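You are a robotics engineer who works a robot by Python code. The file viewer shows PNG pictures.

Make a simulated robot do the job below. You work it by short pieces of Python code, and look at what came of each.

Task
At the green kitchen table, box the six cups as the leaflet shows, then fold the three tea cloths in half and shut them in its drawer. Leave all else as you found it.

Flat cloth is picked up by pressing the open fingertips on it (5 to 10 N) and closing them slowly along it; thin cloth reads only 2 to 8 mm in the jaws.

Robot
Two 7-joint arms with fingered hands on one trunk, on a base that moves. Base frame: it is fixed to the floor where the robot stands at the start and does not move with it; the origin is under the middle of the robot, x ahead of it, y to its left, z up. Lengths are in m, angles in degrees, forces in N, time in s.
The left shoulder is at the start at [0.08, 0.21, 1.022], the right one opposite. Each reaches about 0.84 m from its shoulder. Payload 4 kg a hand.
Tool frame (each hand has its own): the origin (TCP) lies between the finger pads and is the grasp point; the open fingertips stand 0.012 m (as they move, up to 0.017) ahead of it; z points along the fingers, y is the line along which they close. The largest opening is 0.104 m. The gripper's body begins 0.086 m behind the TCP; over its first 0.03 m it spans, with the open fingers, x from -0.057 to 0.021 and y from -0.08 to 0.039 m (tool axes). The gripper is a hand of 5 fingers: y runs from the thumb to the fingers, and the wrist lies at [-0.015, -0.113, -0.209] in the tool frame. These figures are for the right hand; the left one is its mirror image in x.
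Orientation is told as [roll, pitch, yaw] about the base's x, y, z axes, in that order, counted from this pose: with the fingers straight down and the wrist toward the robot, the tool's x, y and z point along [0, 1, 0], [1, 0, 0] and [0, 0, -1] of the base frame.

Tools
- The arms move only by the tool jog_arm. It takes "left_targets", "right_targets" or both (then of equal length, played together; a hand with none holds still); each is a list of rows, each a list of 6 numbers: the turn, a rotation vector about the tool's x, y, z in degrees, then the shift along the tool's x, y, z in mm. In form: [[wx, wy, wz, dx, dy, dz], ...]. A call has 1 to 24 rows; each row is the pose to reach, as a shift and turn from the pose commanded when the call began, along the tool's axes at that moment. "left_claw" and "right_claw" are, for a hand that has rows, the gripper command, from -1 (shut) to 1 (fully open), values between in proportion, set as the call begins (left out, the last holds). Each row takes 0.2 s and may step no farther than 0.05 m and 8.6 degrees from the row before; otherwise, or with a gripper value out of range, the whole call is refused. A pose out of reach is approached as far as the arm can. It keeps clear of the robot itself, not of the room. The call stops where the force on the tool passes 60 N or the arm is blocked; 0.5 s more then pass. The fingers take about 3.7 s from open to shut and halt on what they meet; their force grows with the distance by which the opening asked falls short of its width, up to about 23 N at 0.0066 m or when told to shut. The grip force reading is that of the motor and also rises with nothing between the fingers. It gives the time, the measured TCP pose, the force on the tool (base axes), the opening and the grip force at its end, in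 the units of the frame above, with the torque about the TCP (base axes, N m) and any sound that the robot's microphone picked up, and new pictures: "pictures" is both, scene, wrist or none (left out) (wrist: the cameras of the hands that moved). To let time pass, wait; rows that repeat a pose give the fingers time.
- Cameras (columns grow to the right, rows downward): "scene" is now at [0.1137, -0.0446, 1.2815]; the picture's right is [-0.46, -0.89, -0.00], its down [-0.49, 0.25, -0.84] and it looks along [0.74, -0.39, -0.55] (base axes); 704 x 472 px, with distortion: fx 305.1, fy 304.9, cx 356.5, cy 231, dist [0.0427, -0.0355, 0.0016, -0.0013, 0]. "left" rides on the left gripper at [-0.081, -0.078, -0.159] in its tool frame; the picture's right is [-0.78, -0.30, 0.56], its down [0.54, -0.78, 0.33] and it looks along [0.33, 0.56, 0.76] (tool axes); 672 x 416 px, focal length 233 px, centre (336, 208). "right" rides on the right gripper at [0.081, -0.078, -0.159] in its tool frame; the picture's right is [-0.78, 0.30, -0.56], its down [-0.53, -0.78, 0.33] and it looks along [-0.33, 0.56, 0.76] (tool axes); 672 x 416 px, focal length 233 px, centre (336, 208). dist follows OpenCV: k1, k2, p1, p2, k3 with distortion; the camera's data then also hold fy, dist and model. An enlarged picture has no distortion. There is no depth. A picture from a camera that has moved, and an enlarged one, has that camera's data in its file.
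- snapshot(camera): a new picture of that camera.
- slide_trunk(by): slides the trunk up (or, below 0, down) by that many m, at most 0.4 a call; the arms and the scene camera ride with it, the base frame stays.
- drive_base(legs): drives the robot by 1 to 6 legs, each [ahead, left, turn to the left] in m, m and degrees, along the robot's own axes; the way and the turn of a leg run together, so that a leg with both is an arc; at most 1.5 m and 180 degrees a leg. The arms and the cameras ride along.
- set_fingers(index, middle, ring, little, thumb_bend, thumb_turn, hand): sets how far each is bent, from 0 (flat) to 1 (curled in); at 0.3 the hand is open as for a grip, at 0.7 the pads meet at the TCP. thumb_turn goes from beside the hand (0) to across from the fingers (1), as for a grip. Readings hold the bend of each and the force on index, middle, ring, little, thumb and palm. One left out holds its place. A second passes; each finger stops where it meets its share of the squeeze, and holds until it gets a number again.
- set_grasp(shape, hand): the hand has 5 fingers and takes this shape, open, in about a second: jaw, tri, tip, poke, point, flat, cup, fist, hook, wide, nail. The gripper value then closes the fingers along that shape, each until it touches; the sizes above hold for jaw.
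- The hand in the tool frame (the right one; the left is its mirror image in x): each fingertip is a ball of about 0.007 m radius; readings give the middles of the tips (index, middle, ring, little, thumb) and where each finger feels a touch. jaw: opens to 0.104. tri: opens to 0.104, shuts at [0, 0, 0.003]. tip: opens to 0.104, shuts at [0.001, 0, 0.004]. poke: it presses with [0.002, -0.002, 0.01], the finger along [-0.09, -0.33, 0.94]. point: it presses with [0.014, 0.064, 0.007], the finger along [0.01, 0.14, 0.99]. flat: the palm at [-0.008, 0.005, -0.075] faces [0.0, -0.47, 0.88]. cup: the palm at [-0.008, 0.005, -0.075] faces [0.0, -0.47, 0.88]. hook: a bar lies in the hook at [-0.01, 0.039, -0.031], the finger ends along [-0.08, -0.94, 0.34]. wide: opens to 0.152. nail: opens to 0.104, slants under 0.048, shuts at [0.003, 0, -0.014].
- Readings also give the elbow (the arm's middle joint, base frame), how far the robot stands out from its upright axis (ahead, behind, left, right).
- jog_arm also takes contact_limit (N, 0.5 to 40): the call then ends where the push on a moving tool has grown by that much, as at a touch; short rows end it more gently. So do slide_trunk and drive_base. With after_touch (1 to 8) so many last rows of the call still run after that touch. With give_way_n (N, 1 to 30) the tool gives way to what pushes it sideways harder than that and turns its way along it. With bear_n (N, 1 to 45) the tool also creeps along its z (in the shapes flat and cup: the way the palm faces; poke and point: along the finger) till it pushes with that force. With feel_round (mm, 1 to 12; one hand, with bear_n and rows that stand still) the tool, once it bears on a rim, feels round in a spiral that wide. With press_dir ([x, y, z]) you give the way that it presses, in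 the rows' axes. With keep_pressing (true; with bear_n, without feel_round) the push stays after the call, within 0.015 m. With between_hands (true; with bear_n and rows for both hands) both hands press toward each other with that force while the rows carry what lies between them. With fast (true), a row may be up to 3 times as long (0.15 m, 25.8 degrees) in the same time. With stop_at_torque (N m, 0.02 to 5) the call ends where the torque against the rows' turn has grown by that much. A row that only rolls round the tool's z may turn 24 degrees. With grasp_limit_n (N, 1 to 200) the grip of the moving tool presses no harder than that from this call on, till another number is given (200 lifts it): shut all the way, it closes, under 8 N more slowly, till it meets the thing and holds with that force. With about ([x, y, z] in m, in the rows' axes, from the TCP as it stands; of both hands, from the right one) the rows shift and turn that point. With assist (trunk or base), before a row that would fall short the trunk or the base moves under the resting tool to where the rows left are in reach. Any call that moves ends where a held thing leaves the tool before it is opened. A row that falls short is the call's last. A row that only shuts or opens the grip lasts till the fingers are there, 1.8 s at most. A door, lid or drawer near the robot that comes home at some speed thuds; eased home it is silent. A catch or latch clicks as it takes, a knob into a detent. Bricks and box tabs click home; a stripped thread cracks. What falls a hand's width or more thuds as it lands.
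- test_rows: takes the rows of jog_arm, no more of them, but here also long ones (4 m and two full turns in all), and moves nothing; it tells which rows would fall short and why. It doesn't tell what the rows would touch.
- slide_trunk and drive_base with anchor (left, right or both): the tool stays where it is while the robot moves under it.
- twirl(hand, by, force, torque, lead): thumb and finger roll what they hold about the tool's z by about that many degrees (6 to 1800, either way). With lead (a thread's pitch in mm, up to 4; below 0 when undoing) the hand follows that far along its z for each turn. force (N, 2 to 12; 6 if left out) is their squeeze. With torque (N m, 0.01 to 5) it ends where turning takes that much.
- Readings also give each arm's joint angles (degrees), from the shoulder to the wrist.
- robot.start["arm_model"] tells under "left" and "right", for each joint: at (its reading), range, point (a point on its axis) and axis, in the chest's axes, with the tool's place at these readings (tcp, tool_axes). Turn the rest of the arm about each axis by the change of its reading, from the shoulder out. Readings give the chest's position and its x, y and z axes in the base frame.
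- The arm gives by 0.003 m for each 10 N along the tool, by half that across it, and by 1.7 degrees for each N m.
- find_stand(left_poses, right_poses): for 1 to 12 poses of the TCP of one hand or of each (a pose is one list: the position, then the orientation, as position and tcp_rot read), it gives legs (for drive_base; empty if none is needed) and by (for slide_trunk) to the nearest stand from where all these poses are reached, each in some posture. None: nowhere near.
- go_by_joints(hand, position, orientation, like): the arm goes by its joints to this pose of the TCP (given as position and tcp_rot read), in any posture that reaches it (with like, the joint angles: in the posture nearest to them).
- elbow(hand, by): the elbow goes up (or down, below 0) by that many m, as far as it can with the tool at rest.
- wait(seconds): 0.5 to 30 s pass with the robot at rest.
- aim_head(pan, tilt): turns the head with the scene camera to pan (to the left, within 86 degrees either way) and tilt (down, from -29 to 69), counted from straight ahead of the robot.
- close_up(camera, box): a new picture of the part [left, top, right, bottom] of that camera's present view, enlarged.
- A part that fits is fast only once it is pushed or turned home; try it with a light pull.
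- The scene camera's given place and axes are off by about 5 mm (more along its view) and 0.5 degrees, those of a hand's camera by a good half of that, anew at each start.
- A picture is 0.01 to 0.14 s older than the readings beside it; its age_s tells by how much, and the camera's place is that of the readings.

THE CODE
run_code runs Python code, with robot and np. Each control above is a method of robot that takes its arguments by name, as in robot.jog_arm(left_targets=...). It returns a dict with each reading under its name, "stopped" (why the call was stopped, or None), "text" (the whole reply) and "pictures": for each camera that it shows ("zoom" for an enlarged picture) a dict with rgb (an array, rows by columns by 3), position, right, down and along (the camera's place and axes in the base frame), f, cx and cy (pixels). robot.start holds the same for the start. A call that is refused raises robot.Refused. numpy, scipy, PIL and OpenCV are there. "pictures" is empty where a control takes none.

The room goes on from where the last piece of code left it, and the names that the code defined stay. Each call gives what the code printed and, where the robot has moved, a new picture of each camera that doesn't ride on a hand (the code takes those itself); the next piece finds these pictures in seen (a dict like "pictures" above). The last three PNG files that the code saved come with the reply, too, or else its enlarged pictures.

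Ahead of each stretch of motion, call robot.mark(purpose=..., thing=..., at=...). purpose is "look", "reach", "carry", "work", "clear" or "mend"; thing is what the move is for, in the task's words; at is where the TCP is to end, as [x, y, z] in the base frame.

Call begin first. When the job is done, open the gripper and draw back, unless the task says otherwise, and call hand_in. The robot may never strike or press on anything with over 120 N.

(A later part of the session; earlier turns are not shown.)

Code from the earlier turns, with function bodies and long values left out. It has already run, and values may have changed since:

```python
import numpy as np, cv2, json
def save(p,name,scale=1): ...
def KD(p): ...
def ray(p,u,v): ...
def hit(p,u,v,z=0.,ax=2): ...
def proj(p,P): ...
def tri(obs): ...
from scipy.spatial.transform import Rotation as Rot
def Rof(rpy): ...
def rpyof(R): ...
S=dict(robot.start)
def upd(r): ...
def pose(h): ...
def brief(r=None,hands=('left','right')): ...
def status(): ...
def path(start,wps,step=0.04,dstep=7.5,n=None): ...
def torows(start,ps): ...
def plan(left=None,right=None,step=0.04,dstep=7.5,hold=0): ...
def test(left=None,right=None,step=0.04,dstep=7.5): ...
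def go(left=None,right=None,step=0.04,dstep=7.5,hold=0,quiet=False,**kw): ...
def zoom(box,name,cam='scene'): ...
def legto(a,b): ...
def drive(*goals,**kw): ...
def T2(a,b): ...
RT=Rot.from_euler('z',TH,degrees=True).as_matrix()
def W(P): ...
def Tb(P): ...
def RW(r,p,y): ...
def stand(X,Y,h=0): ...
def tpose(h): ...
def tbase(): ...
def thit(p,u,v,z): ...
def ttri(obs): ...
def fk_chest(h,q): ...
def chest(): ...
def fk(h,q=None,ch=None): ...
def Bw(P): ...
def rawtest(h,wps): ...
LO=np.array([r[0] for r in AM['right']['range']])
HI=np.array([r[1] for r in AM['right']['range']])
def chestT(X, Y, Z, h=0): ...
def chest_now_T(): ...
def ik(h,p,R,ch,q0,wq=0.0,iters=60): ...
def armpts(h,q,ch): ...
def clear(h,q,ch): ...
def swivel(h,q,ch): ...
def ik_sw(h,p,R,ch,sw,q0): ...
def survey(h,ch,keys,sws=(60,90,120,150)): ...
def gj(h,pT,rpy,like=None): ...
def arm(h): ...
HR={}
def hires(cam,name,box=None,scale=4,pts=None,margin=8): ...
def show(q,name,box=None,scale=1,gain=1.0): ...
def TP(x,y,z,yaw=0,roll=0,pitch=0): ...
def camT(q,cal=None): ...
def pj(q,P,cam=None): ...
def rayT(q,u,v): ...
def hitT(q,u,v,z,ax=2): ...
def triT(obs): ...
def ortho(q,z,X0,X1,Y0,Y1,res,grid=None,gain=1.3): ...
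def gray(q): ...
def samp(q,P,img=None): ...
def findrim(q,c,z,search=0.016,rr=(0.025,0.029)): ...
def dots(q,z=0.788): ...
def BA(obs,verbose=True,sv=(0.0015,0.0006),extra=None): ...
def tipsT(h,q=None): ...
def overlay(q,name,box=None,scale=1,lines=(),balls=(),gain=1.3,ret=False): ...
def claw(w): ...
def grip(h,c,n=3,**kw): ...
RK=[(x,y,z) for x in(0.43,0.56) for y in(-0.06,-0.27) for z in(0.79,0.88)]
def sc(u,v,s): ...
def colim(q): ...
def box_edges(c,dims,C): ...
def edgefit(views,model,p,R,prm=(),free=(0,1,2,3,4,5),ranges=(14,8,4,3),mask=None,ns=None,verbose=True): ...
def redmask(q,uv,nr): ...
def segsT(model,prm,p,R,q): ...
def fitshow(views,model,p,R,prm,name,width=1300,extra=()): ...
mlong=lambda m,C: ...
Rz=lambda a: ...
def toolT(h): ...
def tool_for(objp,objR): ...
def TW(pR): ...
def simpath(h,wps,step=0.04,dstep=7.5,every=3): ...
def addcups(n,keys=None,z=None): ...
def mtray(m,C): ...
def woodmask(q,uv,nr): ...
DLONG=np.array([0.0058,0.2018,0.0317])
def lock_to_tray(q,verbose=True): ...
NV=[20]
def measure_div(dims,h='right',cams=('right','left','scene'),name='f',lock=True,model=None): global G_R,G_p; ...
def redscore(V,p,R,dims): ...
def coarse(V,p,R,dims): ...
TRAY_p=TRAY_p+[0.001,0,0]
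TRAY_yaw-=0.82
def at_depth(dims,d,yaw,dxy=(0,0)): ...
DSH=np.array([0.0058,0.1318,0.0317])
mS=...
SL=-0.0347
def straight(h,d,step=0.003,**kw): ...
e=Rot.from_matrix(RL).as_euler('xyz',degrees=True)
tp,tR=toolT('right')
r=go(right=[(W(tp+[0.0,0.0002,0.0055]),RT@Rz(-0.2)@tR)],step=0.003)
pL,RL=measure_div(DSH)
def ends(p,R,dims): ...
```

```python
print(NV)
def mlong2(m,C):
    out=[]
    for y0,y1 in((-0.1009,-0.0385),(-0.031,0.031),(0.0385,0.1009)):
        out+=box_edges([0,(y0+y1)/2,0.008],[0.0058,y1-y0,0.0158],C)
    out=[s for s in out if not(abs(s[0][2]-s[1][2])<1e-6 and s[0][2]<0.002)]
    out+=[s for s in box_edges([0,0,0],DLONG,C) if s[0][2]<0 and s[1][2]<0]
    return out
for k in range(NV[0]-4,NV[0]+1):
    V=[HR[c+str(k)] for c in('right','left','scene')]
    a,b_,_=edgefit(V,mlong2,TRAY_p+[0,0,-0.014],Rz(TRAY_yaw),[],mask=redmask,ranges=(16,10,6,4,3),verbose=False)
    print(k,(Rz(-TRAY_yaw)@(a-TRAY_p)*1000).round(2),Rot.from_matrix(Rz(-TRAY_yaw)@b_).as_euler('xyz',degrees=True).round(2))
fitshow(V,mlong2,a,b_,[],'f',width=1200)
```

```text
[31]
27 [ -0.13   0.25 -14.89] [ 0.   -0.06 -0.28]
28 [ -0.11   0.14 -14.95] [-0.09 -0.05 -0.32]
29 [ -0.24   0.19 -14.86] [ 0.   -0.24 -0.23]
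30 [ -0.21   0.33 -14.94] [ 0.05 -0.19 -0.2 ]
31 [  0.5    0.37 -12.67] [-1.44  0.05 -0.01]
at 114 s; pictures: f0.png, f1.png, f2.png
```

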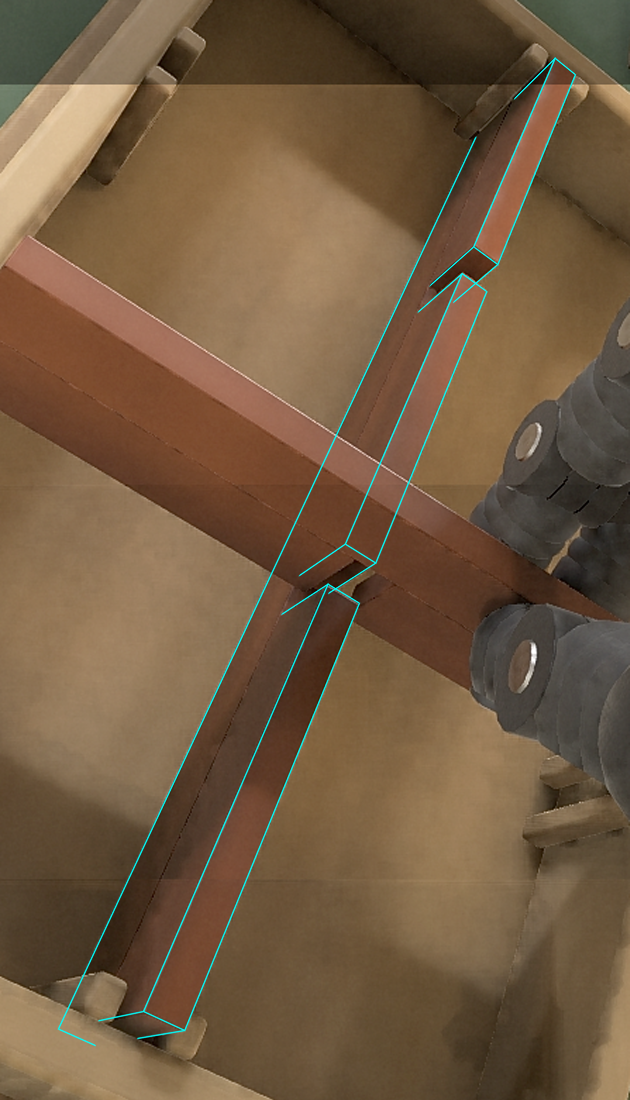

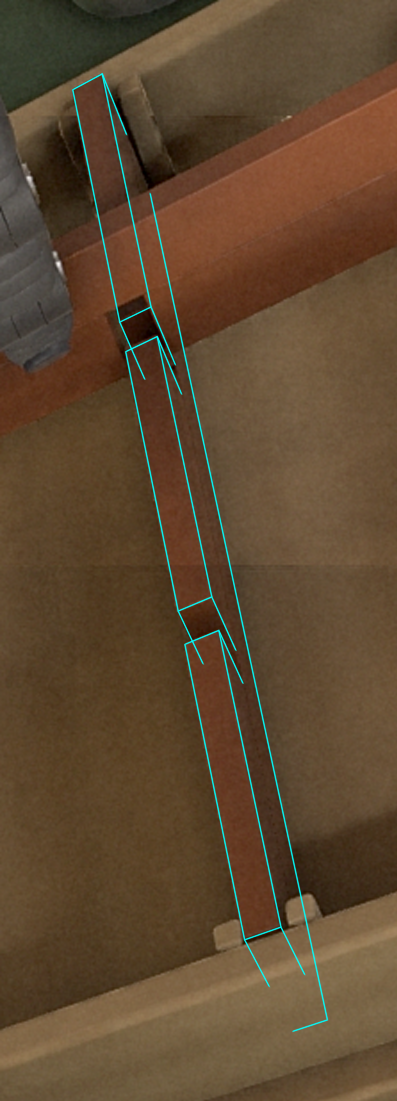

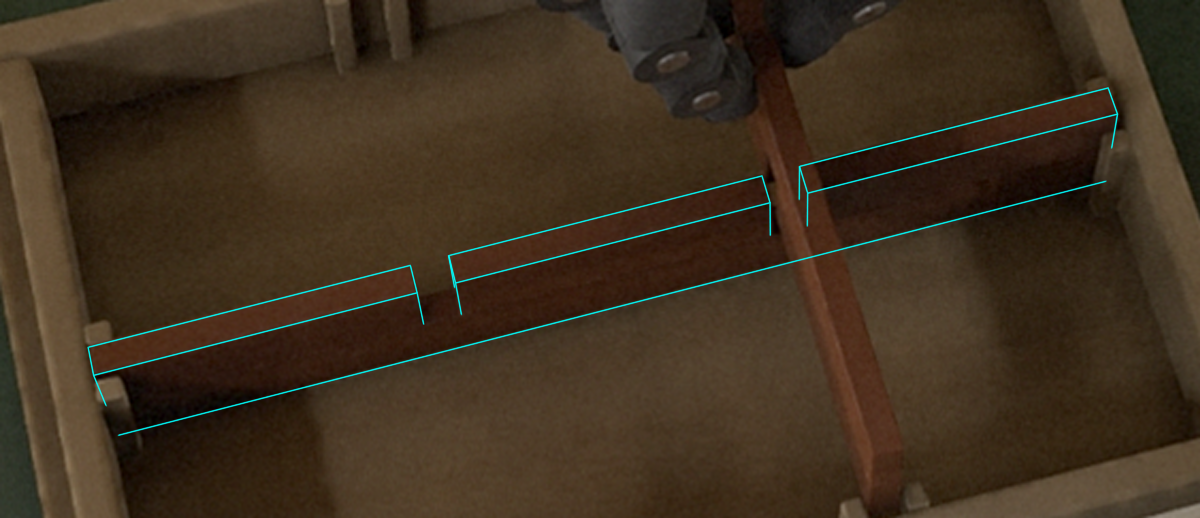

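```python
def at_depth2(dims,d,yaw,dxy,roll=0,tilt=0): return TW(tool_for(TRAY_p+Rz(TRAY_yaw)@np.array([dxy[0],dxy[1],dims[2]/2-d]),Rz(TRAY_yaw+yaw)@Rot.from_euler('xy',[roll,tilt],degrees=True).as_matrix()))
r=go(right=[at_depth2(DSH,0.012,90,(0,SL),-2.0,0.5)],step=0.002,dstep=0.6,contact_limit=9); arm('right')
pL,RL=measure_div(DSH); ends(pL,RL,DSH)
def longpose():
    V=[HR[c+str(NV[0])] for c in('right','left','scene')]
    a,b_,_=edgefit(V,mlong2,TRAY_p+[0,0,-0.0145],Rz(TRAY_yaw),[],mask=redmask,ranges=(16,10,6,4,3),verbose=False)
    print('long',(Rz(-TRAY_yaw)@(a-TRAY_p)*1000).round(2),Rot.from_matrix(Rz(-TRAY_yaw)@b_).as_euler('xyz',degrees=True).round(2))
longpose()
```

```text
right p [0.9298, -0.0679, 0.8384] rot [-1.9, -5.7, -85.9] F [0.1, 0.5, 4.8] w 0.0017 gf 23.1 ff [10.6, 10.5, 0.0, 0.0, 21.4, 0.0]
  > right_touch: [[0.0058, 0.0028, 0.0029], [-0.0113, 0.0021, 0.0029], -, -, [-0.0021, -0.0025, 0.003]]
  > right joints allow a turn about the tool's z of: [60.0, -130.0]
right T [ 0.3383 -0.1534  0.8384] [-1.9 -5.7 90.5] q [  48.1   71.9 -124.8   79.9  131.8  -35.5  -91.5] sw 106 elbow [ 0.18 -0.47  1.21] (0.07, 'fore-leaf')
right tray seen at [ 0.  -0.4  0.5] dyaw -0.02
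left tray seen at [-0.1  0.3  0. ] dyaw 0.01
scene tray seen at [-0.4 -0.   0.8] dyaw -0.02
fit p [ 0.3178 -0.1538  0.8288] rpy [ 2.67 -0.05 90.08] prm [] n 451 med 0.26
centre rel tray mm [ -0.36 -34.94   7.71] bottom above rim -8.1 rpy [ 2.67 -0.05 90.47]
bottom end [ 64.73 -34.38 -11.2 ]
bottom end [-66.92 -35.47  -5.05]
long [ -0.4    0.26 -15.15] [-0.06 -1.17 -0.05]
at 116 s; pictures: scene, f0.png, f1.png
```

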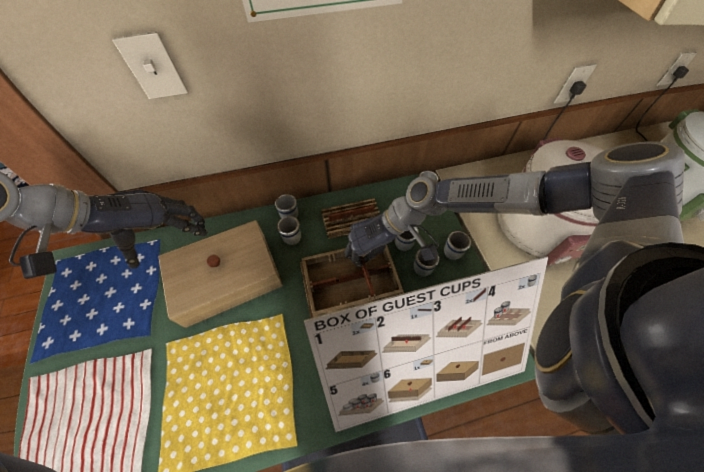

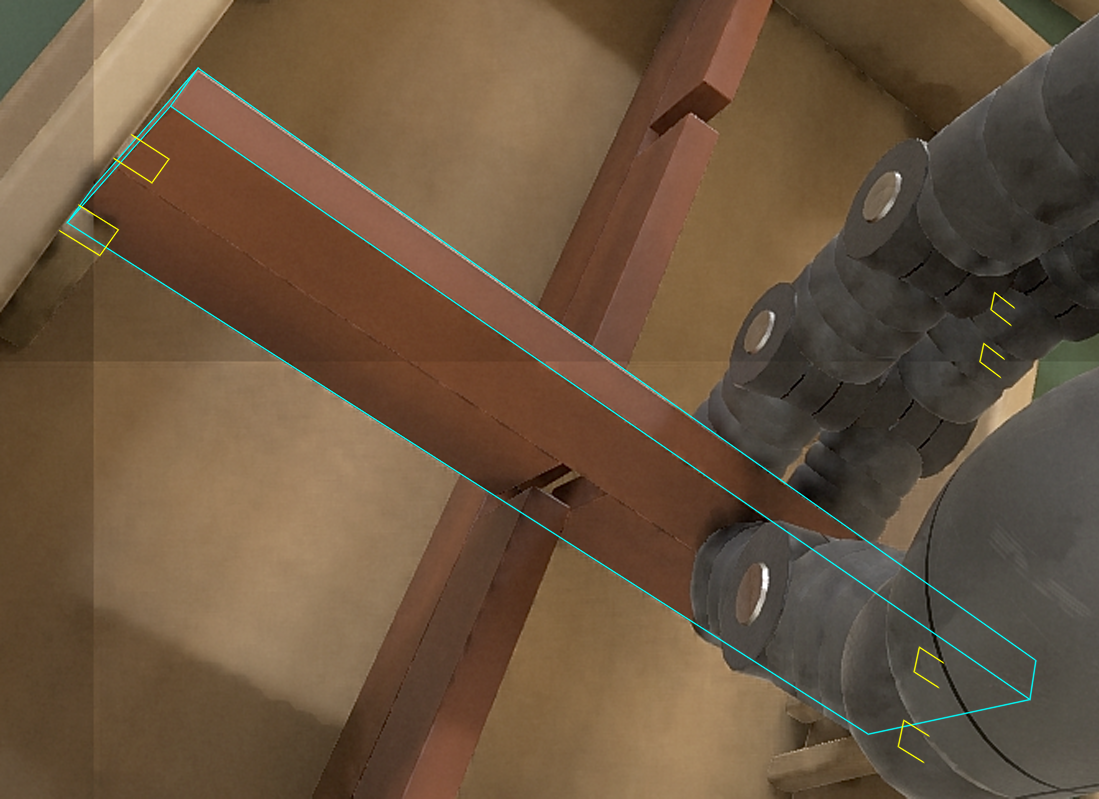

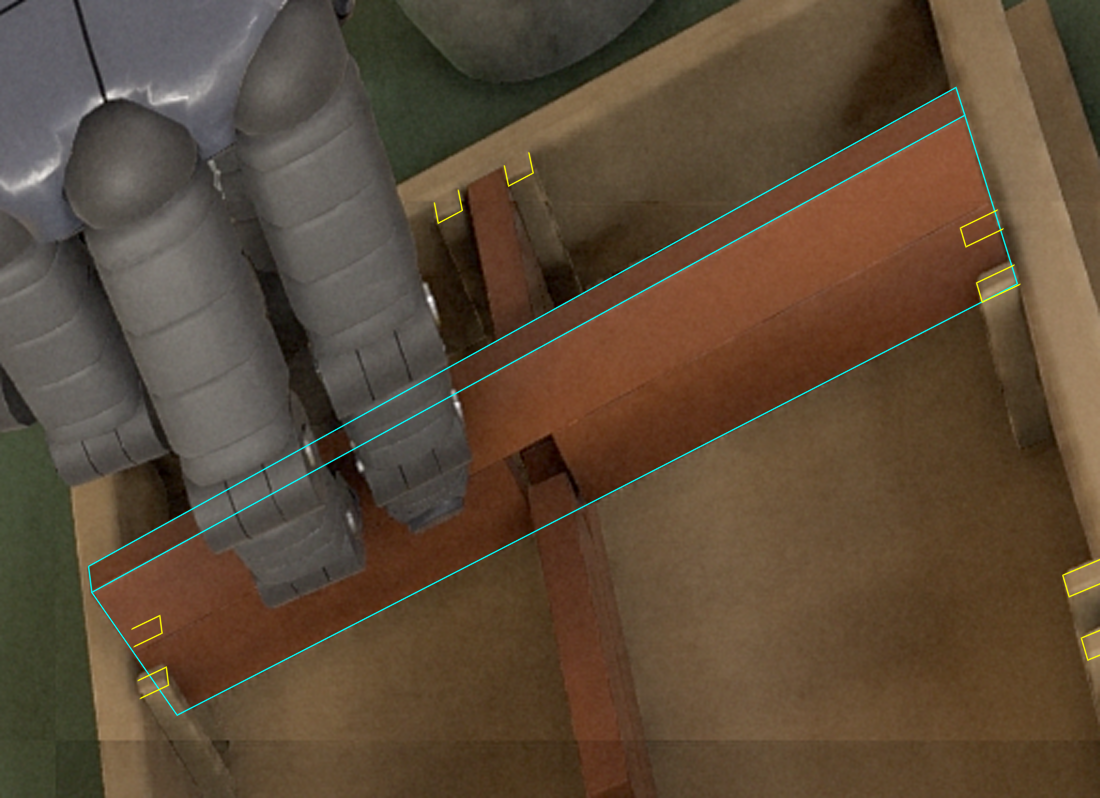

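```python
robot.mark(purpose="clear",thing="short divider",at=list(W([0.34,-0.153,0.89])))
r=grip('right',claw(0.018),1)
tp,tR=toolT('right')
robot.mark(purpose="reach",thing="second short divider",at=list(W([0.5035,-0.169,0.8185])))
wps=[(W(tp+[0,0,0.04]),RT@tR),TP(0.39,-0.16,0.905,70),TP(0.48,-0.168,0.89,15),TP(0.5035,-0.169,0.852,-0.2)]
print(simpath('right',wps+[TP(0.5035,-0.169,0.8185,0)],every=0))
r=go(right=wps,dstep=8,step=0.035,right_claw=claw(0.018)); arm('right'); print(S['right_fingertips'])
q=hires('right','right40',pts=RK,scale=4); show(ortho(q,0.8222,0.46,0.56,-0.27,-0.07,0.00017,0.01),'o8')
TP_=[(x,y,z) for x in(0.235,0.40) for y in(0.0,-0.235) for z in(0.80,0.85)]
NV[0]=40; V=[hires(c,c+'41',pts=TP_,scale=6) for c in('left','scene')]
for q in V: lock_to_tray(q)
a,b_,_=edgefit(V,mS,pL,RL,[],mask=redmask,ranges=(16,10,6,4,3)); ends(a,b_,DSH); fitshow(V,mS,a,b_,[],'f',width=800)
a2,b2,_=edgefit(V,mlong2,TRAY_p+[0,0,-0.0145],Rz(TRAY_yaw),[],mask=redmask,ranges=(10,6,4,3)); print((a2-TRAY_p)*1000)
```

```text
right p [0.9298, -0.0677, 0.8387] rot [-1.9, -5.6, -85.8] F [1.0, 0.4, 0.8] w 0.0192 gf 0.1 ff [0.0, 0.0, 0.1, 0.1, 0.0, 0.0]
  > left_mean force: [-0.27, -0.91, -0.49]
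  > right_mean force: [0.8, 0.69, 1.22]
  > right joints allow a turn about the tool's z of: [60.0, -140.0]
(0.058, 'cam-leaf')
STOPPED: stopped in row 1 (right hand): the arm was blocked (forearm on something outside); the commanded pose is now the measured one
right p [0.9231, -0.0608, 0.8425] rot [-2.7, -5.1, -86.1] F [0.4, -0.8, -1.2] w 0.0192 gf 0.2 ff [0.1, 0.1, 0.1, 0.0, 0.0, 0.1]
  > right joints allow a turn about the tool's z of: [190.0, -130.0]
  > the right forearm leant on something, up to 40 N
  > hardest press of base, trunk or arm so far: 52 N
  > stops so far: 1
  > stopped in row 1 (right hand): the arm was blocked (forearm on something outside); the commanded pose is now the measured one
right T [ 0.3446 -0.1609  0.8425] [-2.7 -5.1 90.3] q [ 59.3  48.6 -98.1  80.3  91.  -59.8 -78.6] sw 65 elbow [ 0.09 -0.45  1.09] (-0.015, 'fore-leaf')
[[0.008, 0.0159, 0.0033], [-0.0088, 0.0163, 0.0037], [-0.0249, -0.0074, -0.0554], [-0.0366, -0.0071, -0.062], [-0.0005, -0.0166, 0.0031]]
left tray seen at [ 0.1  0.  -0.1] dyaw 0.02
scene tray seen at [-0.4 -0.1  0.7] dyaw -0.01
fit p [ 0.3181 -0.1543  0.8285] rpy [ 1.12 -0.77 89.59] prm [] n 321 med 0.24
bottom end [ 65.57 -35.26  -9.75]
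bottom end [-66.21 -35.26  -7.19]
fit p [ 0.3182 -0.1191  0.8061] rpy [-0.1  -0.07 -0.49] prm [] n 725 med 0.36
[ -0.1782  -0.2808 -15.0151]
at 121 s; hardest press of base, trunk or arm so far: 52 N; pictures: scene, o8.png, f0.png, f1.png
```

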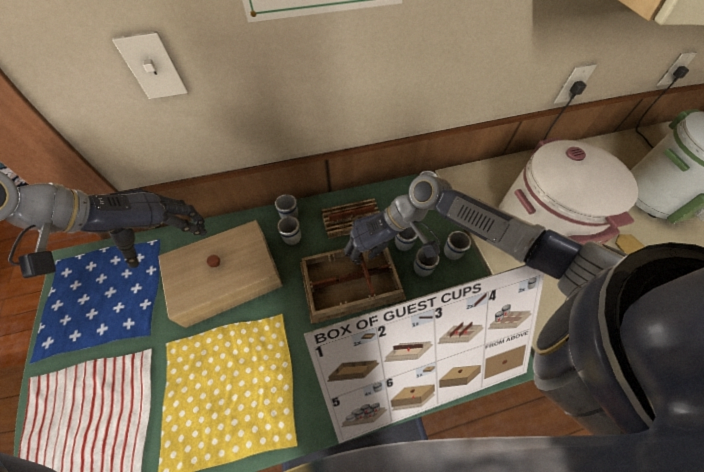

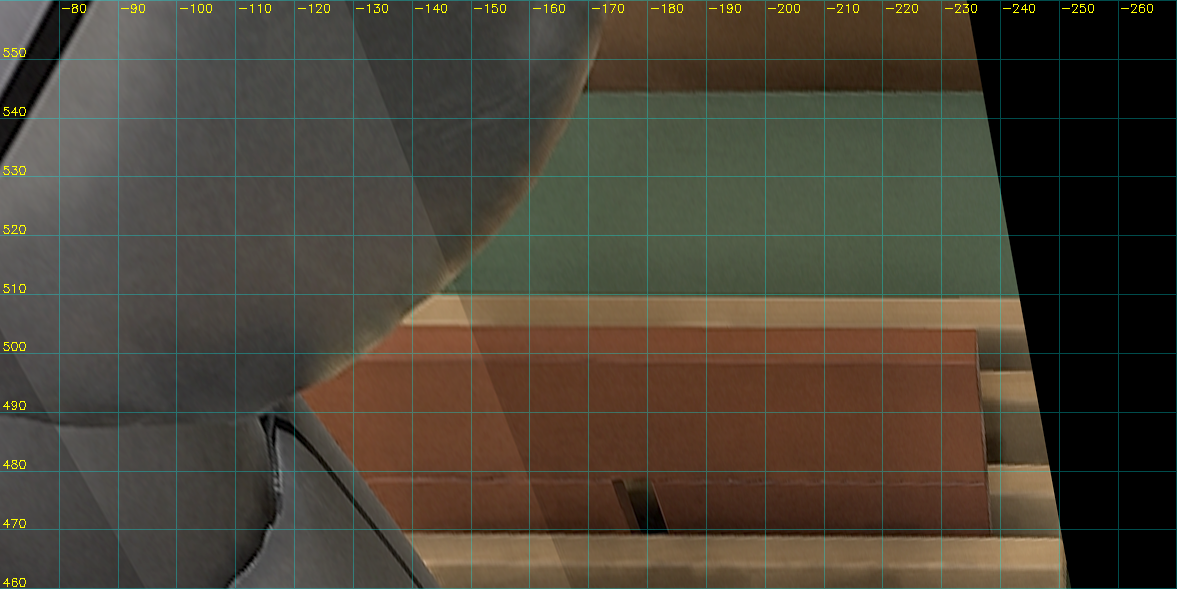

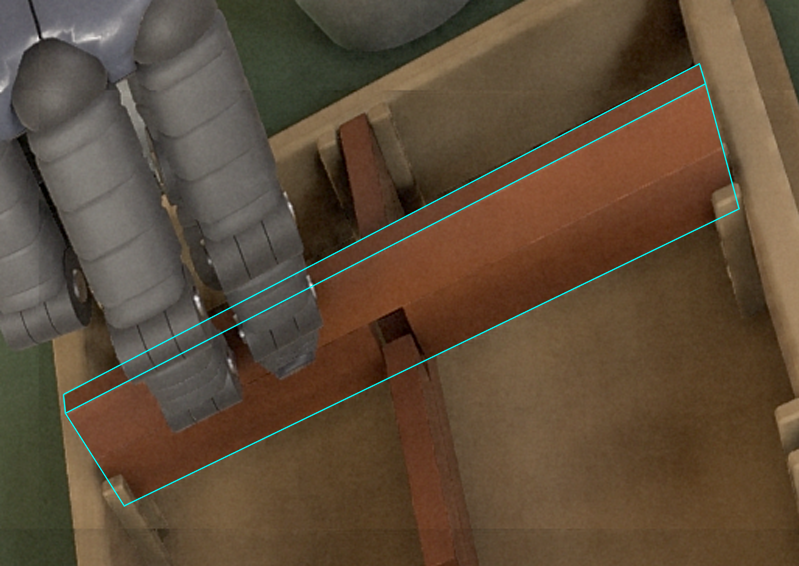

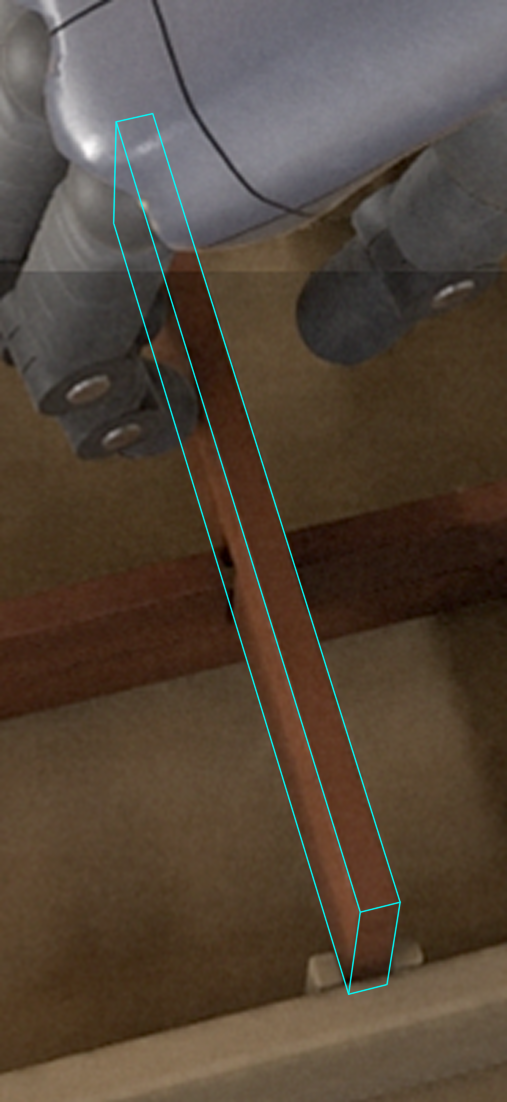

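```python
LFP=[(x,y,z) for x in(-0.04,0.24) for y in(0.03,-0.47) for z in(0.78,1.08)]
qa=hires('left','left42',pts=LFP,scale=2); qb=hires('scene','scene42',pts=LFP,scale=3)
leafrect=np.array([[0.016,-0.004,0.79],[0.168,-0.006,1.05],[0.177,-0.435,1.046],[0.02,-0.435,0.79],[0.016,-0.004,0.79]])
overlay(qa,'a',None,1.3,lines=[leafrect]); overlay(qb,'b',None,1.2,lines=[leafrect])
overlay(HR['scene4'],'c',None,0.7,lines=[leafrect]); print(r['text'][-700:])
```

```text
right_joint angles: [59.3, 48.6, -98.1, 80.3, 91.0, -59.8, -78.6]
right_elbow: [1.155, 0.239, 1.095]
right joints allow a turn about the tool's z of: [190.0, -130.0]
the right forearm leant on something, up to 40 N
trunk travel left (down, up): [-0.666, 0.174]
robot x, y, heading: [1.3567, -0.1643, -176.6]
stands out: [0.52, 0.27, 0.53, 0.49]
chest position: [1.3538, -0.1647, 1.2909]
chest axes: [[-0.9983, -0.0575, -0.0026], [0.0575, -0.9983, 0.0004], [-0.0026, 0.0002, 1.0]]
head pan, tilt: [-14.9, 57.8]
hardest press of base, trunk or arm so far: 52 N
stops so far: 1
stopped in row 1 (right hand): the arm was blocked (forearm on something outside); the commanded pose is now the measured one
at 121 s; hardest press of base, trunk or arm so far: 52 N; pictures: a.png, b.png, c.png
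```

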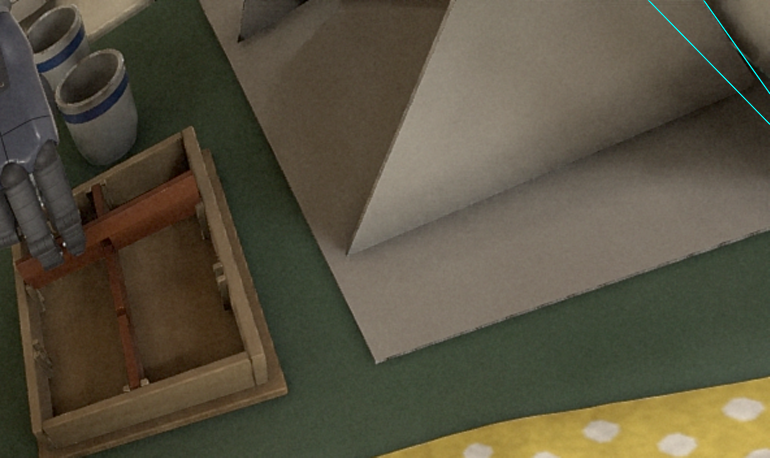

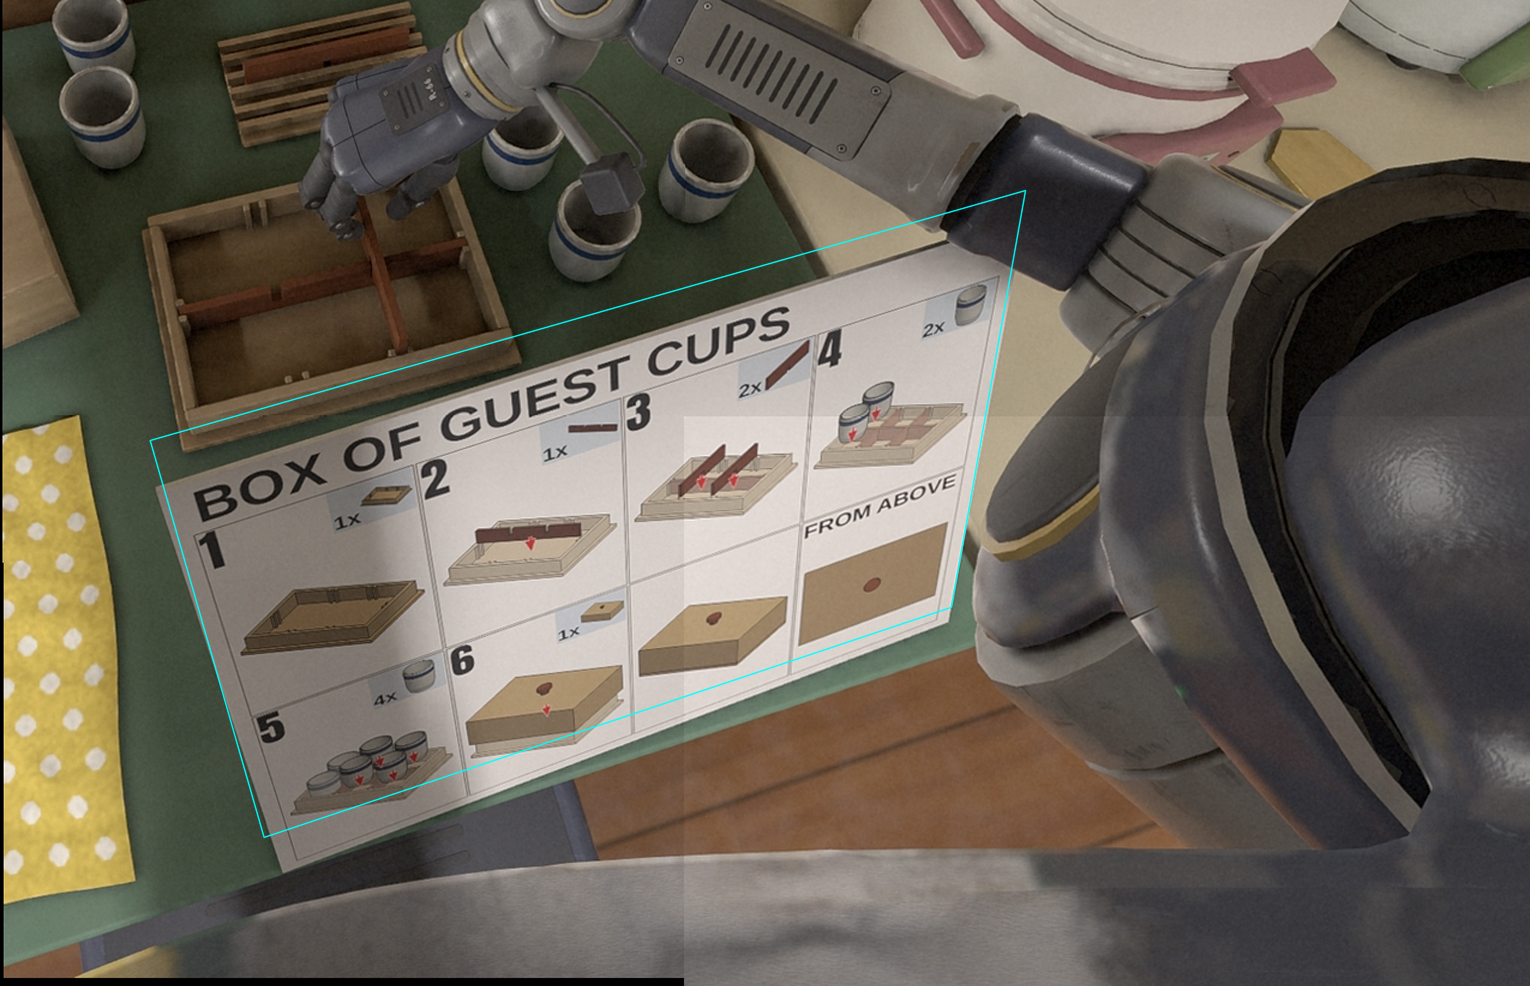

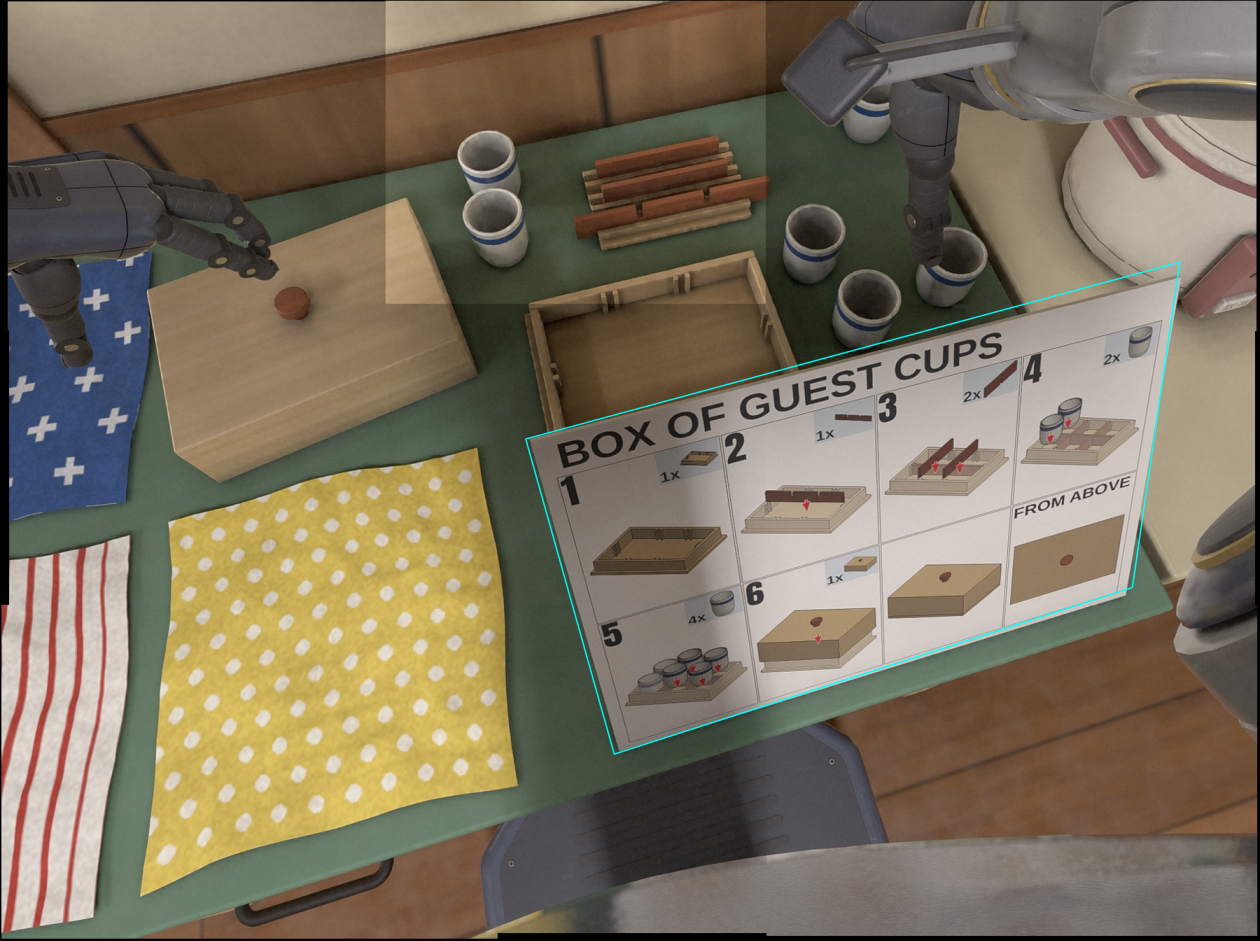

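```python
ch=chest_now_T(); q=np.array([48.1,71.9,-124.8,79.9,131.8,-35.5,-91.5]); p_,R_,_,_=fk('right',q,ch)
for i,(p,R) in enumerate(path((W(p_),RT@R_),wps,0.035,8)):
    q,e=ik('right',Tb(p),RT.T@R,ch,q); print(i,rpyof(RT.T@R).round(0),q.round(),'e%.3f'%e,'sw%.0f'%swivel('right',q,ch))
for uv in[(157,487),(283,872),(948,623)]:
    print(hitT(qb,uv[0]/1.2,uv[1]/1.2,1.05 if uv[0]<200 else 0.787))
for uv in[(527,440),(614,752),(1127,594)]:
    print(hitT(HR['scene4'],uv[0]/.7,uv[1]/.7,1.05 if uv[0]<600 else 0.787))
```

```text
0 [-2. -6. 91.] [  49.   77. -124.   85.  133.  -36.  -88.] e0.000 sw107
1 [-1. -4. 84.] [  47.   81. -124.   86.  133.  -32.  -80.] e0.000 sw110
2 [-0. -2. 77.] [  45.   85. -126.   87.  134.  -27.  -71.] e0.000 sw115
3 [ 0.  0. 70.] [  41.   90. -129.   87.  135.  -22.  -61.] e0.000 sw121
4 [ 0.  0. 62.] [  39.   92. -133.   87.  136.  -15.  -53.] e0.000 sw125
5 [ 0.  0. 54.] [  35.   95. -137.   87.  138.   -8.  -45.] e0.000 sw131
6 [ 0.  0. 46.] [  30.   98. -143.   87.  142.   -1.  -36.] e0.000 sw139
7 [ 0.  0. 39.] [  25.  100. -146.   87.  164.    4.  -47.] e0.016 sw143
8 [ 0.  0. 31.] [  21.  101. -146.   86.  164.    9.  -37.] e0.067 sw144
9 [ 0.  0. 23.] [  16.  104. -146.   87.  164.   12.  -27.] e0.126 sw145
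10 [ 0.  0. 15.] [  11.  106. -146.   88.  164.   15.  -20.] e0.188 sw146
11 [0. 0. 8.] [   8.  105. -146.   87.  164.   20.  -17.] e0.240 sw145
12 [ 0.  0. -0.] [   7.  100. -146.   84.  164.   26.  -22.] e0.270 sw143
[ 0.1481 -0.0056  1.05  ]
[-0.0026 -0.0105  0.787 ]
[ 0.0123 -0.43    0.787 ]
[ 0.167  -0.0067  1.05  ]
[ 0.0173 -0.0041  0.787 ]
[ 0.0166 -0.4299  0.787 ]
at 121 s; hardest press of base, trunk or arm so far: 52 N; pictures: none, as the robot has not moved
```

```python
def simpath(h,wps,step=0.04,dstep=7.5,every=3):
    ch=chest_now_T(); q=np.array(S[h+'_joint angles']); ps=path(pose(h),wps,step,dstep); worst=(9,); emax=0; marg=999; j6=999; jump=0
    for i,(p,R) in enumerate(ps):
        q2,e=ik(h,Tb(p),RT.T@R,ch,q); jump=max(jump,np.abs(q2-q).max() if i else 0); q=q2; c=clear(h,q,ch); worst=min(worst,c); emax=max(emax,e); marg=min(marg,np.minimum(q-LO,HI-q).min()); j6=min(j6,abs(q[5]))
        if every and (i%every==every-1 or i==len(ps)-1): print(i,Tb(p).round(3),rpyof(RT.T@R).round(0),q.round(),'e%.3f'%e,'sw%.0f'%swivel(h,q,ch),c)
    out=dict(clear=worst,err=round(float(emax),4),margin=round(float(marg)),j6=round(float(j6)),jump=round(float(jump)),sw=round(float(swivel(h,q,ch))),n=len(ps))
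    out['ok']=bool(emax<0.001 and marg>=10 and j6>=14 and worst[0]>=0.028)
    return out
def sgo(h,wps,step=0.04,dstep=7.5,force=False,**kw):
    s=simpath(h,wps,step,dstep,0); print(s)
    if not(s['ok'] or force): raise RuntimeError('path not safe')
    r=go(**{h:wps},step=step,dstep=dstep,**kw); arm(h)
    if r.get('stopped') and 'as much as was asked' not in r['stopped']: raise RuntimeError('stopped')
    return r
robot.mark(purpose="mend",thing="forearm off the leaflet",at=list(W([0.345,-0.157,0.93])))
tp,tR=toolT('right')
up=[(W(tp+[0,0.003,0.02]),RT@tR),(W(tp+[0.005,0.003,0.09]),RT@tR)]
print(simpath('right',up,0.025,7.5,1))
r=go(right=up,step=0.025); arm('right')
wps=[TP(0.40,-0.16,0.945,65),TP(0.48,-0.168,0.92,12),TP(0.5035,-0.169,0.86,-0.2),TP(0.5035,-0.169,0.8185,-0.2)]
print(simpath('right',wps,every=2))
```

```text
0 [ 0.345 -0.158  0.865] [-3. -5. 90.] [ 59.  51. -97.  83.  91. -61. -76.] e0.000 sw66 (-0.005, 'fore-leaf')
1 [ 0.346 -0.158  0.887] [-3. -5. 90.] [ 59.  53. -96.  86.  92. -63. -73.] e0.000 sw66 (0.007, 'fore-leaf')
2 [ 0.348 -0.158  0.91 ] [-3. -5. 90.] [ 59.  55. -94.  88.  93. -64. -70.] e0.000 sw66 (0.019, 'fore-leaf')
3 [ 0.35  -0.158  0.932] [-3. -5. 90.] [ 59.  57. -92.  90.  94. -66. -67.] e0.000 sw67 (0.031, 'fore-leaf')
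{'clear': (-0.005, 'fore-leaf'), 'err': 0.0, 'margin': 48, 'j6': 61, 'jump': 3, 'sw': 67, 'n': 4, 'ok': False}
right p [0.9192, -0.0648, 0.9326] rot [-2.7, -5.0, -86.1] F [0.3, 0.0, -1.1] w 0.0192 gf 0.1 ff [0.1, 0.1, 0.1, 0.0, 0.0, 0.0]
  > right joints allow a turn about the tool's z of: [150.0, -140.0]
  > hardest press of base, trunk or arm so far: 52 N
  > stops so far: 1
right T [ 0.3487 -0.1572  0.9326] [-2.7 -5.  90.3] q [ 58.8  56.8 -92.1  91.   93.3 -65.8 -66.7] sw 66 elbow [ 0.11 -0.47  1.13] (0.031, 'fore-leaf')
1 [ 0.377 -0.159  0.939] [-1. -2. 76.] [ 57.  59. -91.  91.  87. -61. -50.] e0.000 sw68 (0.041, 'fore-leaf')
3 [ 0.404 -0.16   0.944] [ 0.  0. 63.] [ 54.  61. -91.  91.  79. -57. -31.] e0.000 sw69 (0.048, 'upper-leaf')
5 [ 0.425 -0.162  0.937] [ 0.  0. 48.] [ 53.  60. -92.  91.  67. -52. -12.] e0.000 sw69 (0.042, 'upper-leaf')
7 [ 0.446 -0.165  0.931] [ 0.  0. 34.] [ 51.  58. -91.  91.  54. -52.   8.] e0.000 sw67 (0.03, 'upper-leaf')
9 [ 0.468 -0.167  0.924] [ 0.  0. 20.] [ 46.  55. -89.  89.  40. -56.  26.] e0.000 sw64 (0.015, 'upper-leaf')
11 [ 0.491 -0.168  0.891] [0. 0. 6.] [ 40.  51. -86.  81.  27. -58.  42.] e0.000 sw60 (-0.006, 'upper-leaf')
13 [ 0.503 -0.169  0.818] [ 0.  0. -0.] [ 34.  46. -86.  68.  18. -50.  51.] e0.000 sw59 (-0.027, 'upper-leaf')
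{'clear': (-0.027, 'upper-leaf'), 'err': 0.0, 'margin': 49, 'j6': 50, 'jump': 10, 'sw': 59, 'n': 14, 'ok': False}
at 122 s; hardest press of base, trunk or arm so far: 52 N; pictures: scene
```

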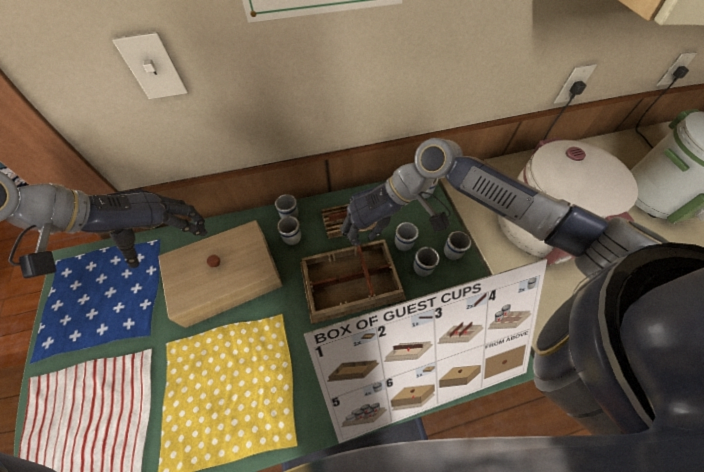

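```python
def set_sw(h,sw):
    ch=chest_now_T(); q0=np.array(S[h+'_joint angles']); tp,tR=toolT(h)
    q,e=ik_sw(h,tp,tR,ch,sw,q0); by=fk(h,q,ch)[2][3][2]-fk(h,q0,ch)[2][3][2]; print('elbow by',round(by,3),q.round())
    r=upd(robot.elbow(hand=h,by=float(by))); arm(h); return r
set_sw('right',94)
robot.mark(purpose="reach",thing="second short divider",at=list(W([0.5035,-0.169,0.8185])))
print(simpath('right',wps,every=2)); test(right=wps)
```

```text
elbow by 0.098 [  55.   76. -110.   90.  117.  -47.  -73.]
right T [ 0.3496 -0.1579  0.9317] [-2.7 -5.  90.2] q [  54.4   76.9 -110.7   90.8  117.6  -46.1  -73.3] sw 95 elbow [ 0.15 -0.49  1.23] (0.067, 'cam-leaf')
1 [ 0.377 -0.159  0.939] [-1. -2. 76.] [  51.   82. -113.   91.  115.  -38.  -56.] e0.000 sw101 (0.086, 'cam-leaf')
3 [ 0.404 -0.16   0.944] [ 0.  0. 63.] [  47.   89. -118.   91.  111.  -28.  -35.] e0.000 sw110 (0.107, 'cam-leaf')
5 [ 0.425 -0.163  0.937] [ 0.  0. 48.] [  39.   97. -130.   91.  103.  -13.   -6.] e0.000 sw125 (0.12, 'cam-leaf')
7 [ 0.446 -0.165  0.931] [ 0.  0. 34.] [  23.  107. -146.   91.  164.    5.  -38.] e0.041 sw146 (0.123, 'hand-wall')
9 [ 0.468 -0.167  0.924] [ 0.  0. 20.] [  14.  111. -146.   92.  164.   12.  -21.] e0.153 sw147 (0.113, 'hand-wall')
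11 [ 0.491 -0.168  0.891] [0. 0. 6.] [   7.  110. -146.   91.  164.   20.  -14.] e0.260 sw147 (0.117, 'hand-wall')
13 [ 0.503 -0.169  0.818] [ 0.  0. -0.] [   9.   90. -146.   75.  164.   26.  -31.] e0.230 sw140 (0.08, 'hand-wall')
{'clear': (0.076, 'cam-leaf'), 'err': 0.2741, 'margin': 0, 'j6': 1, 'jump': 33, 'sw': 140, 'n': 14, 'ok': False}
every row is in reach
at 124 s; hardest press of base, trunk or arm so far: 52 N; pictures: scene
```

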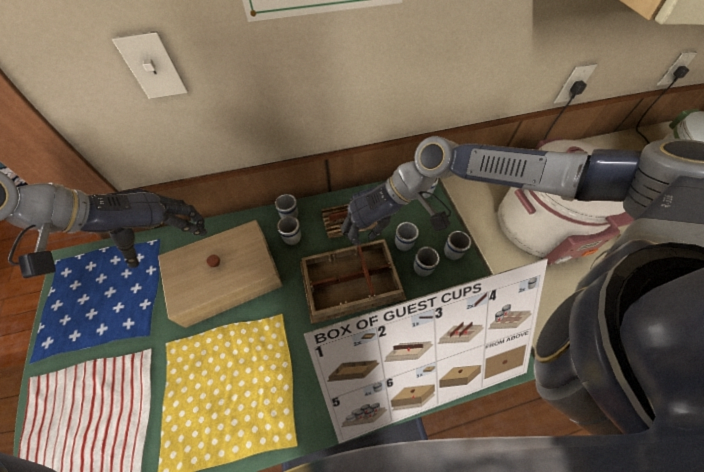

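```python
res_=[]
for x1 in(0.42,0.46,0.49):
  for y1 in(-0.16,-0.2):
    for pit in(0,-10,10):
      w=[TP(x1,y1,0.93,75,0,pit/2),TP(x1+0.015,y1,0.91,40,0,pit),TP(0.5035,-0.169,0.86,-0.2),TP(0.5035,-0.169,0.8185,-0.2)]
      s=simpath('right',w,every=0); print(x1,y1,pit,s)
```

```text
0.42 -0.16 0 {'clear': (0.08, 'hand-wall'), 'err': 0.2743, 'margin': 0, 'j6': 2, 'jump': 59, 'sw': 140, 'n': 14, 'ok': False}
0.42 -0.16 -10 {'clear': (0.08, 'hand-wall'), 'err': 0.2746, 'margin': 0, 'j6': 1, 'jump': 22, 'sw': 140, 'n': 14, 'ok': False}
0.42 -0.16 10 {'clear': (0.085, 'hand-wall'), 'err': 0.0, 'margin': 5, 'j6': 16, 'jump': 25, 'sw': 123, 'n': 14, 'ok': False}
0.42 -0.2 0 {'clear': (0.08, 'hand-wall'), 'err': 0.2743, 'margin': 0, 'j6': 4, 'jump': 61, 'sw': 140, 'n': 14, 'ok': False}
0.42 -0.2 -10 {'clear': (0.08, 'hand-wall'), 'err': 0.2746, 'margin': 0, 'j6': 5, 'jump': 26, 'sw': 140, 'n': 14, 'ok': False}
0.42 -0.2 10 {'clear': (0.085, 'hand-wall'), 'err': 0.0, 'margin': 5, 'j6': 14, 'jump': 28, 'sw': 122, 'n': 14, 'ok': False}
0.46 -0.16 0 {'clear': (0.085, 'hand-wall'), 'err': 0.0, 'margin': 1, 'j6': 2, 'jump': 46, 'sw': 125, 'n': 14, 'ok': False}
0.46 -0.16 -10 {'clear': (0.08, 'hand-wall'), 'err': 0.2739, 'margin': 0, 'j6': 8, 'jump': 29, 'sw': 140, 'n': 15, 'ok': False}
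0.46 -0.16 10 {'clear': (0.084, 'hand-wall'), 'err': 0.0, 'margin': 4, 'j6': 15, 'jump': 25, 'sw': 130, 'n': 15, 'ok': False}
0.46 -0.2 0 {'clear': (0.085, 'hand-wall'), 'err': 0.0, 'margin': 3, 'j6': 4, 'jump': 66, 'sw': 131, 'n': 15, 'ok': False}
0.46 -0.2 -10 {'clear': (0.08, 'hand-wall'), 'err': 0.2745, 'margin': 0, 'j6': 7, 'jump': 39, 'sw': 140, 'n': 15, 'ok': False}
0.46 -0.2 10 {'clear': (0.084, 'hand-wall'), 'err': 0.0, 'margin': 4, 'j6': 14, 'jump': 30, 'sw': 129, 'n': 15, 'ok': False}
0.49 -0.16 0 {'clear': (0.066, 'hand-wall'), 'err': 0.0, 'margin': 1, 'j6': 6, 'jump': 54, 'sw': 136, 'n': 15, 'ok': False}
0.49 -0.16 -10 {'clear': (0.069, 'hand-wall'), 'err': 0.2761, 'margin': 0, 'j6': 6, 'jump': 43, 'sw': 140, 'n': 15, 'ok': False}
0.49 -0.16 10 {'clear': (0.055, 'hand-wall'), 'err': 0.0, 'margin': 4, 'j6': 16, 'jump': 30, 'sw': 132, 'n': 15, 'ok': False}
0.49 -0.2 0 {'clear': (0.066, 'hand-wall'), 'err': 0.0, 'margin': 1, 'j6': 4, 'jump': 52, 'sw': 136, 'n': 15, 'ok': False}
0.49 -0.2 -10 {'clear': (0.068, 'hand-wall'), 'err': 0.2766, 'margin': 0, 'j6': 4, 'jump': 28, 'sw': 140, 'n': 15, 'ok': False}
0.49 -0.2 10 {'clear': (0.055, 'hand-wall'), 'err': 0.0, 'margin': 4, 'j6': 14, 'jump': 31, 'sw': 131, 'n': 15, 'ok': False}
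at 124 s; hardest press of base, trunk or arm so far: 52 N; pictures: none, as the robot has not moved
```

```python
qsave=list(S['right_joint angles']); ch=chest_now_T(); tp,tR=toolT('right')
for sw in(82,88,95):
    S['right_joint angles']=list(ik_sw('right',tp,tR,ch,sw,np.array(qsave))[0])
    for pit in(0,10,20):
      w=[TP(0.42,-0.16,0.93,70,0,pit*0.7),TP(0.45,-0.165,0.91,35,0,pit),TP(0.5035,-0.169,0.86,-0.2),TP(0.5035,-0.169,0.8185,-0.2)]
      print(sw,pit,simpath('right',w,every=0))
S['right_joint angles']=qsave
```

```text
82 0 {'clear': (0.025, 'upper-leaf'), 'err': 0.0, 'margin': 36, 'j6': 32, 'jump': 16, 'sw': 78, 'n': 14, 'ok': False}
82 10 {'clear': (0.065, 'upper-leaf'), 'err': 0.0, 'margin': 34, 'j6': 39, 'jump': 13, 'sw': 91, 'n': 14, 'ok': True}
82 20 {'clear': (0.085, 'cam-leaf'), 'err': 0.0, 'margin': 30, 'j6': 41, 'jump': 13, 'sw': 99, 'n': 15, 'ok': True}
88 0 {'clear': (0.056, 'upper-leaf'), 'err': 0.0, 'margin': 26, 'j6': 22, 'jump': 20, 'sw': 88, 'n': 14, 'ok': True}
88 10 {'clear': (0.085, 'hand-wall'), 'err': 0.0, 'margin': 23, 'j6': 30, 'jump': 16, 'sw': 104, 'n': 14, 'ok': True}
88 20 {'clear': (0.085, 'cam-leaf'), 'err': 0.0, 'margin': 19, 'j6': 33, 'jump': 16, 'sw': 112, 'n': 15, 'ok': True}
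95 0 {'clear': (0.08, 'hand-wall'), 'err': 0.2742, 'margin': 0, 'j6': 1, 'jump': 50, 'sw': 140, 'n': 14, 'ok': False}
95 10 {'clear': (0.085, 'hand-wall'), 'err': 0.0, 'margin': 5, 'j6': 16, 'jump': 24, 'sw': 127, 'n': 14, 'ok': False}
95 20 {'clear': (0.085, 'cam-leaf'), 'err': 0.0, 'margin': 5, 'j6': 22, 'jump': 22, 'sw': 131, 'n': 15, 'ok': False}
at 124 s; hardest press of base, trunk or arm so far: 52 N; pictures: none, as the robot has not moved
```

```python
set_sw('right',86)
wps=[TP(0.42,-0.16,0.93,70,0,7),TP(0.45,-0.165,0.91,35,0,10),TP(0.5035,-0.169,0.852,-0.2)]
r=sgo('right',wps,right_claw=claw(0.018))
q=hires('right','right43',pts=RK,scale=4); show(ortho(q,0.8222,0.46,0.56,-0.27,-0.07,0.00017,0.01),'o8'); print(S['right_fingertips'])
```

```text
elbow by -0.034 [  56.   71. -105.   90.  109.  -52.  -70.]
right T [ 0.3493 -0.1584  0.9318] [-2.7 -5.1 90.2] q [  56.7   70.  -104.4   90.7  108.1  -52.7  -69.8] sw 85 elbow [ 0.13 -0.49  1.19] (0.067, 'cam-leaf')
{'clear': (0.085, 'hand-wall'), 'err': 0.0, 'margin': 29, 'j6': 35, 'jump': 14, 'sw': 97, 'n': 13, 'ok': True}
right p [0.7639, -0.0636, 0.852] rot [-0.1, -0.1, -176.6] F [0.6, -0.3, -0.6] w 0.0192 gf 0.1 ff [0.1, 0.1, 0.0, 0.2, 0.0, 0.0]
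  > right joints allow a turn about the tool's z of: [100.0, -30.0]
  > hardest press of base, trunk or arm so far: 52 N
  > stops so far: 1
right T [ 0.5036 -0.168   0.852 ] [-0.1 -0.1 -0.2] q [  31.4   68.8 -112.2   73.9   33.2  -45.9   74.6] sw 94 elbow [ 0.23 -0.4   1.19] (0.085, 'hand-wall')
[[0.008, 0.0159, 0.0033], [-0.0088, 0.0163, 0.0037], [-0.0249, -0.0074, -0.0554], [-0.0366, -0.0071, -0.062], [-0.0005, -0.0166, 0.0031]]
at 127 s; hardest press of base, trunk or arm so far: 52 N; pictures: scene, o8.png
```

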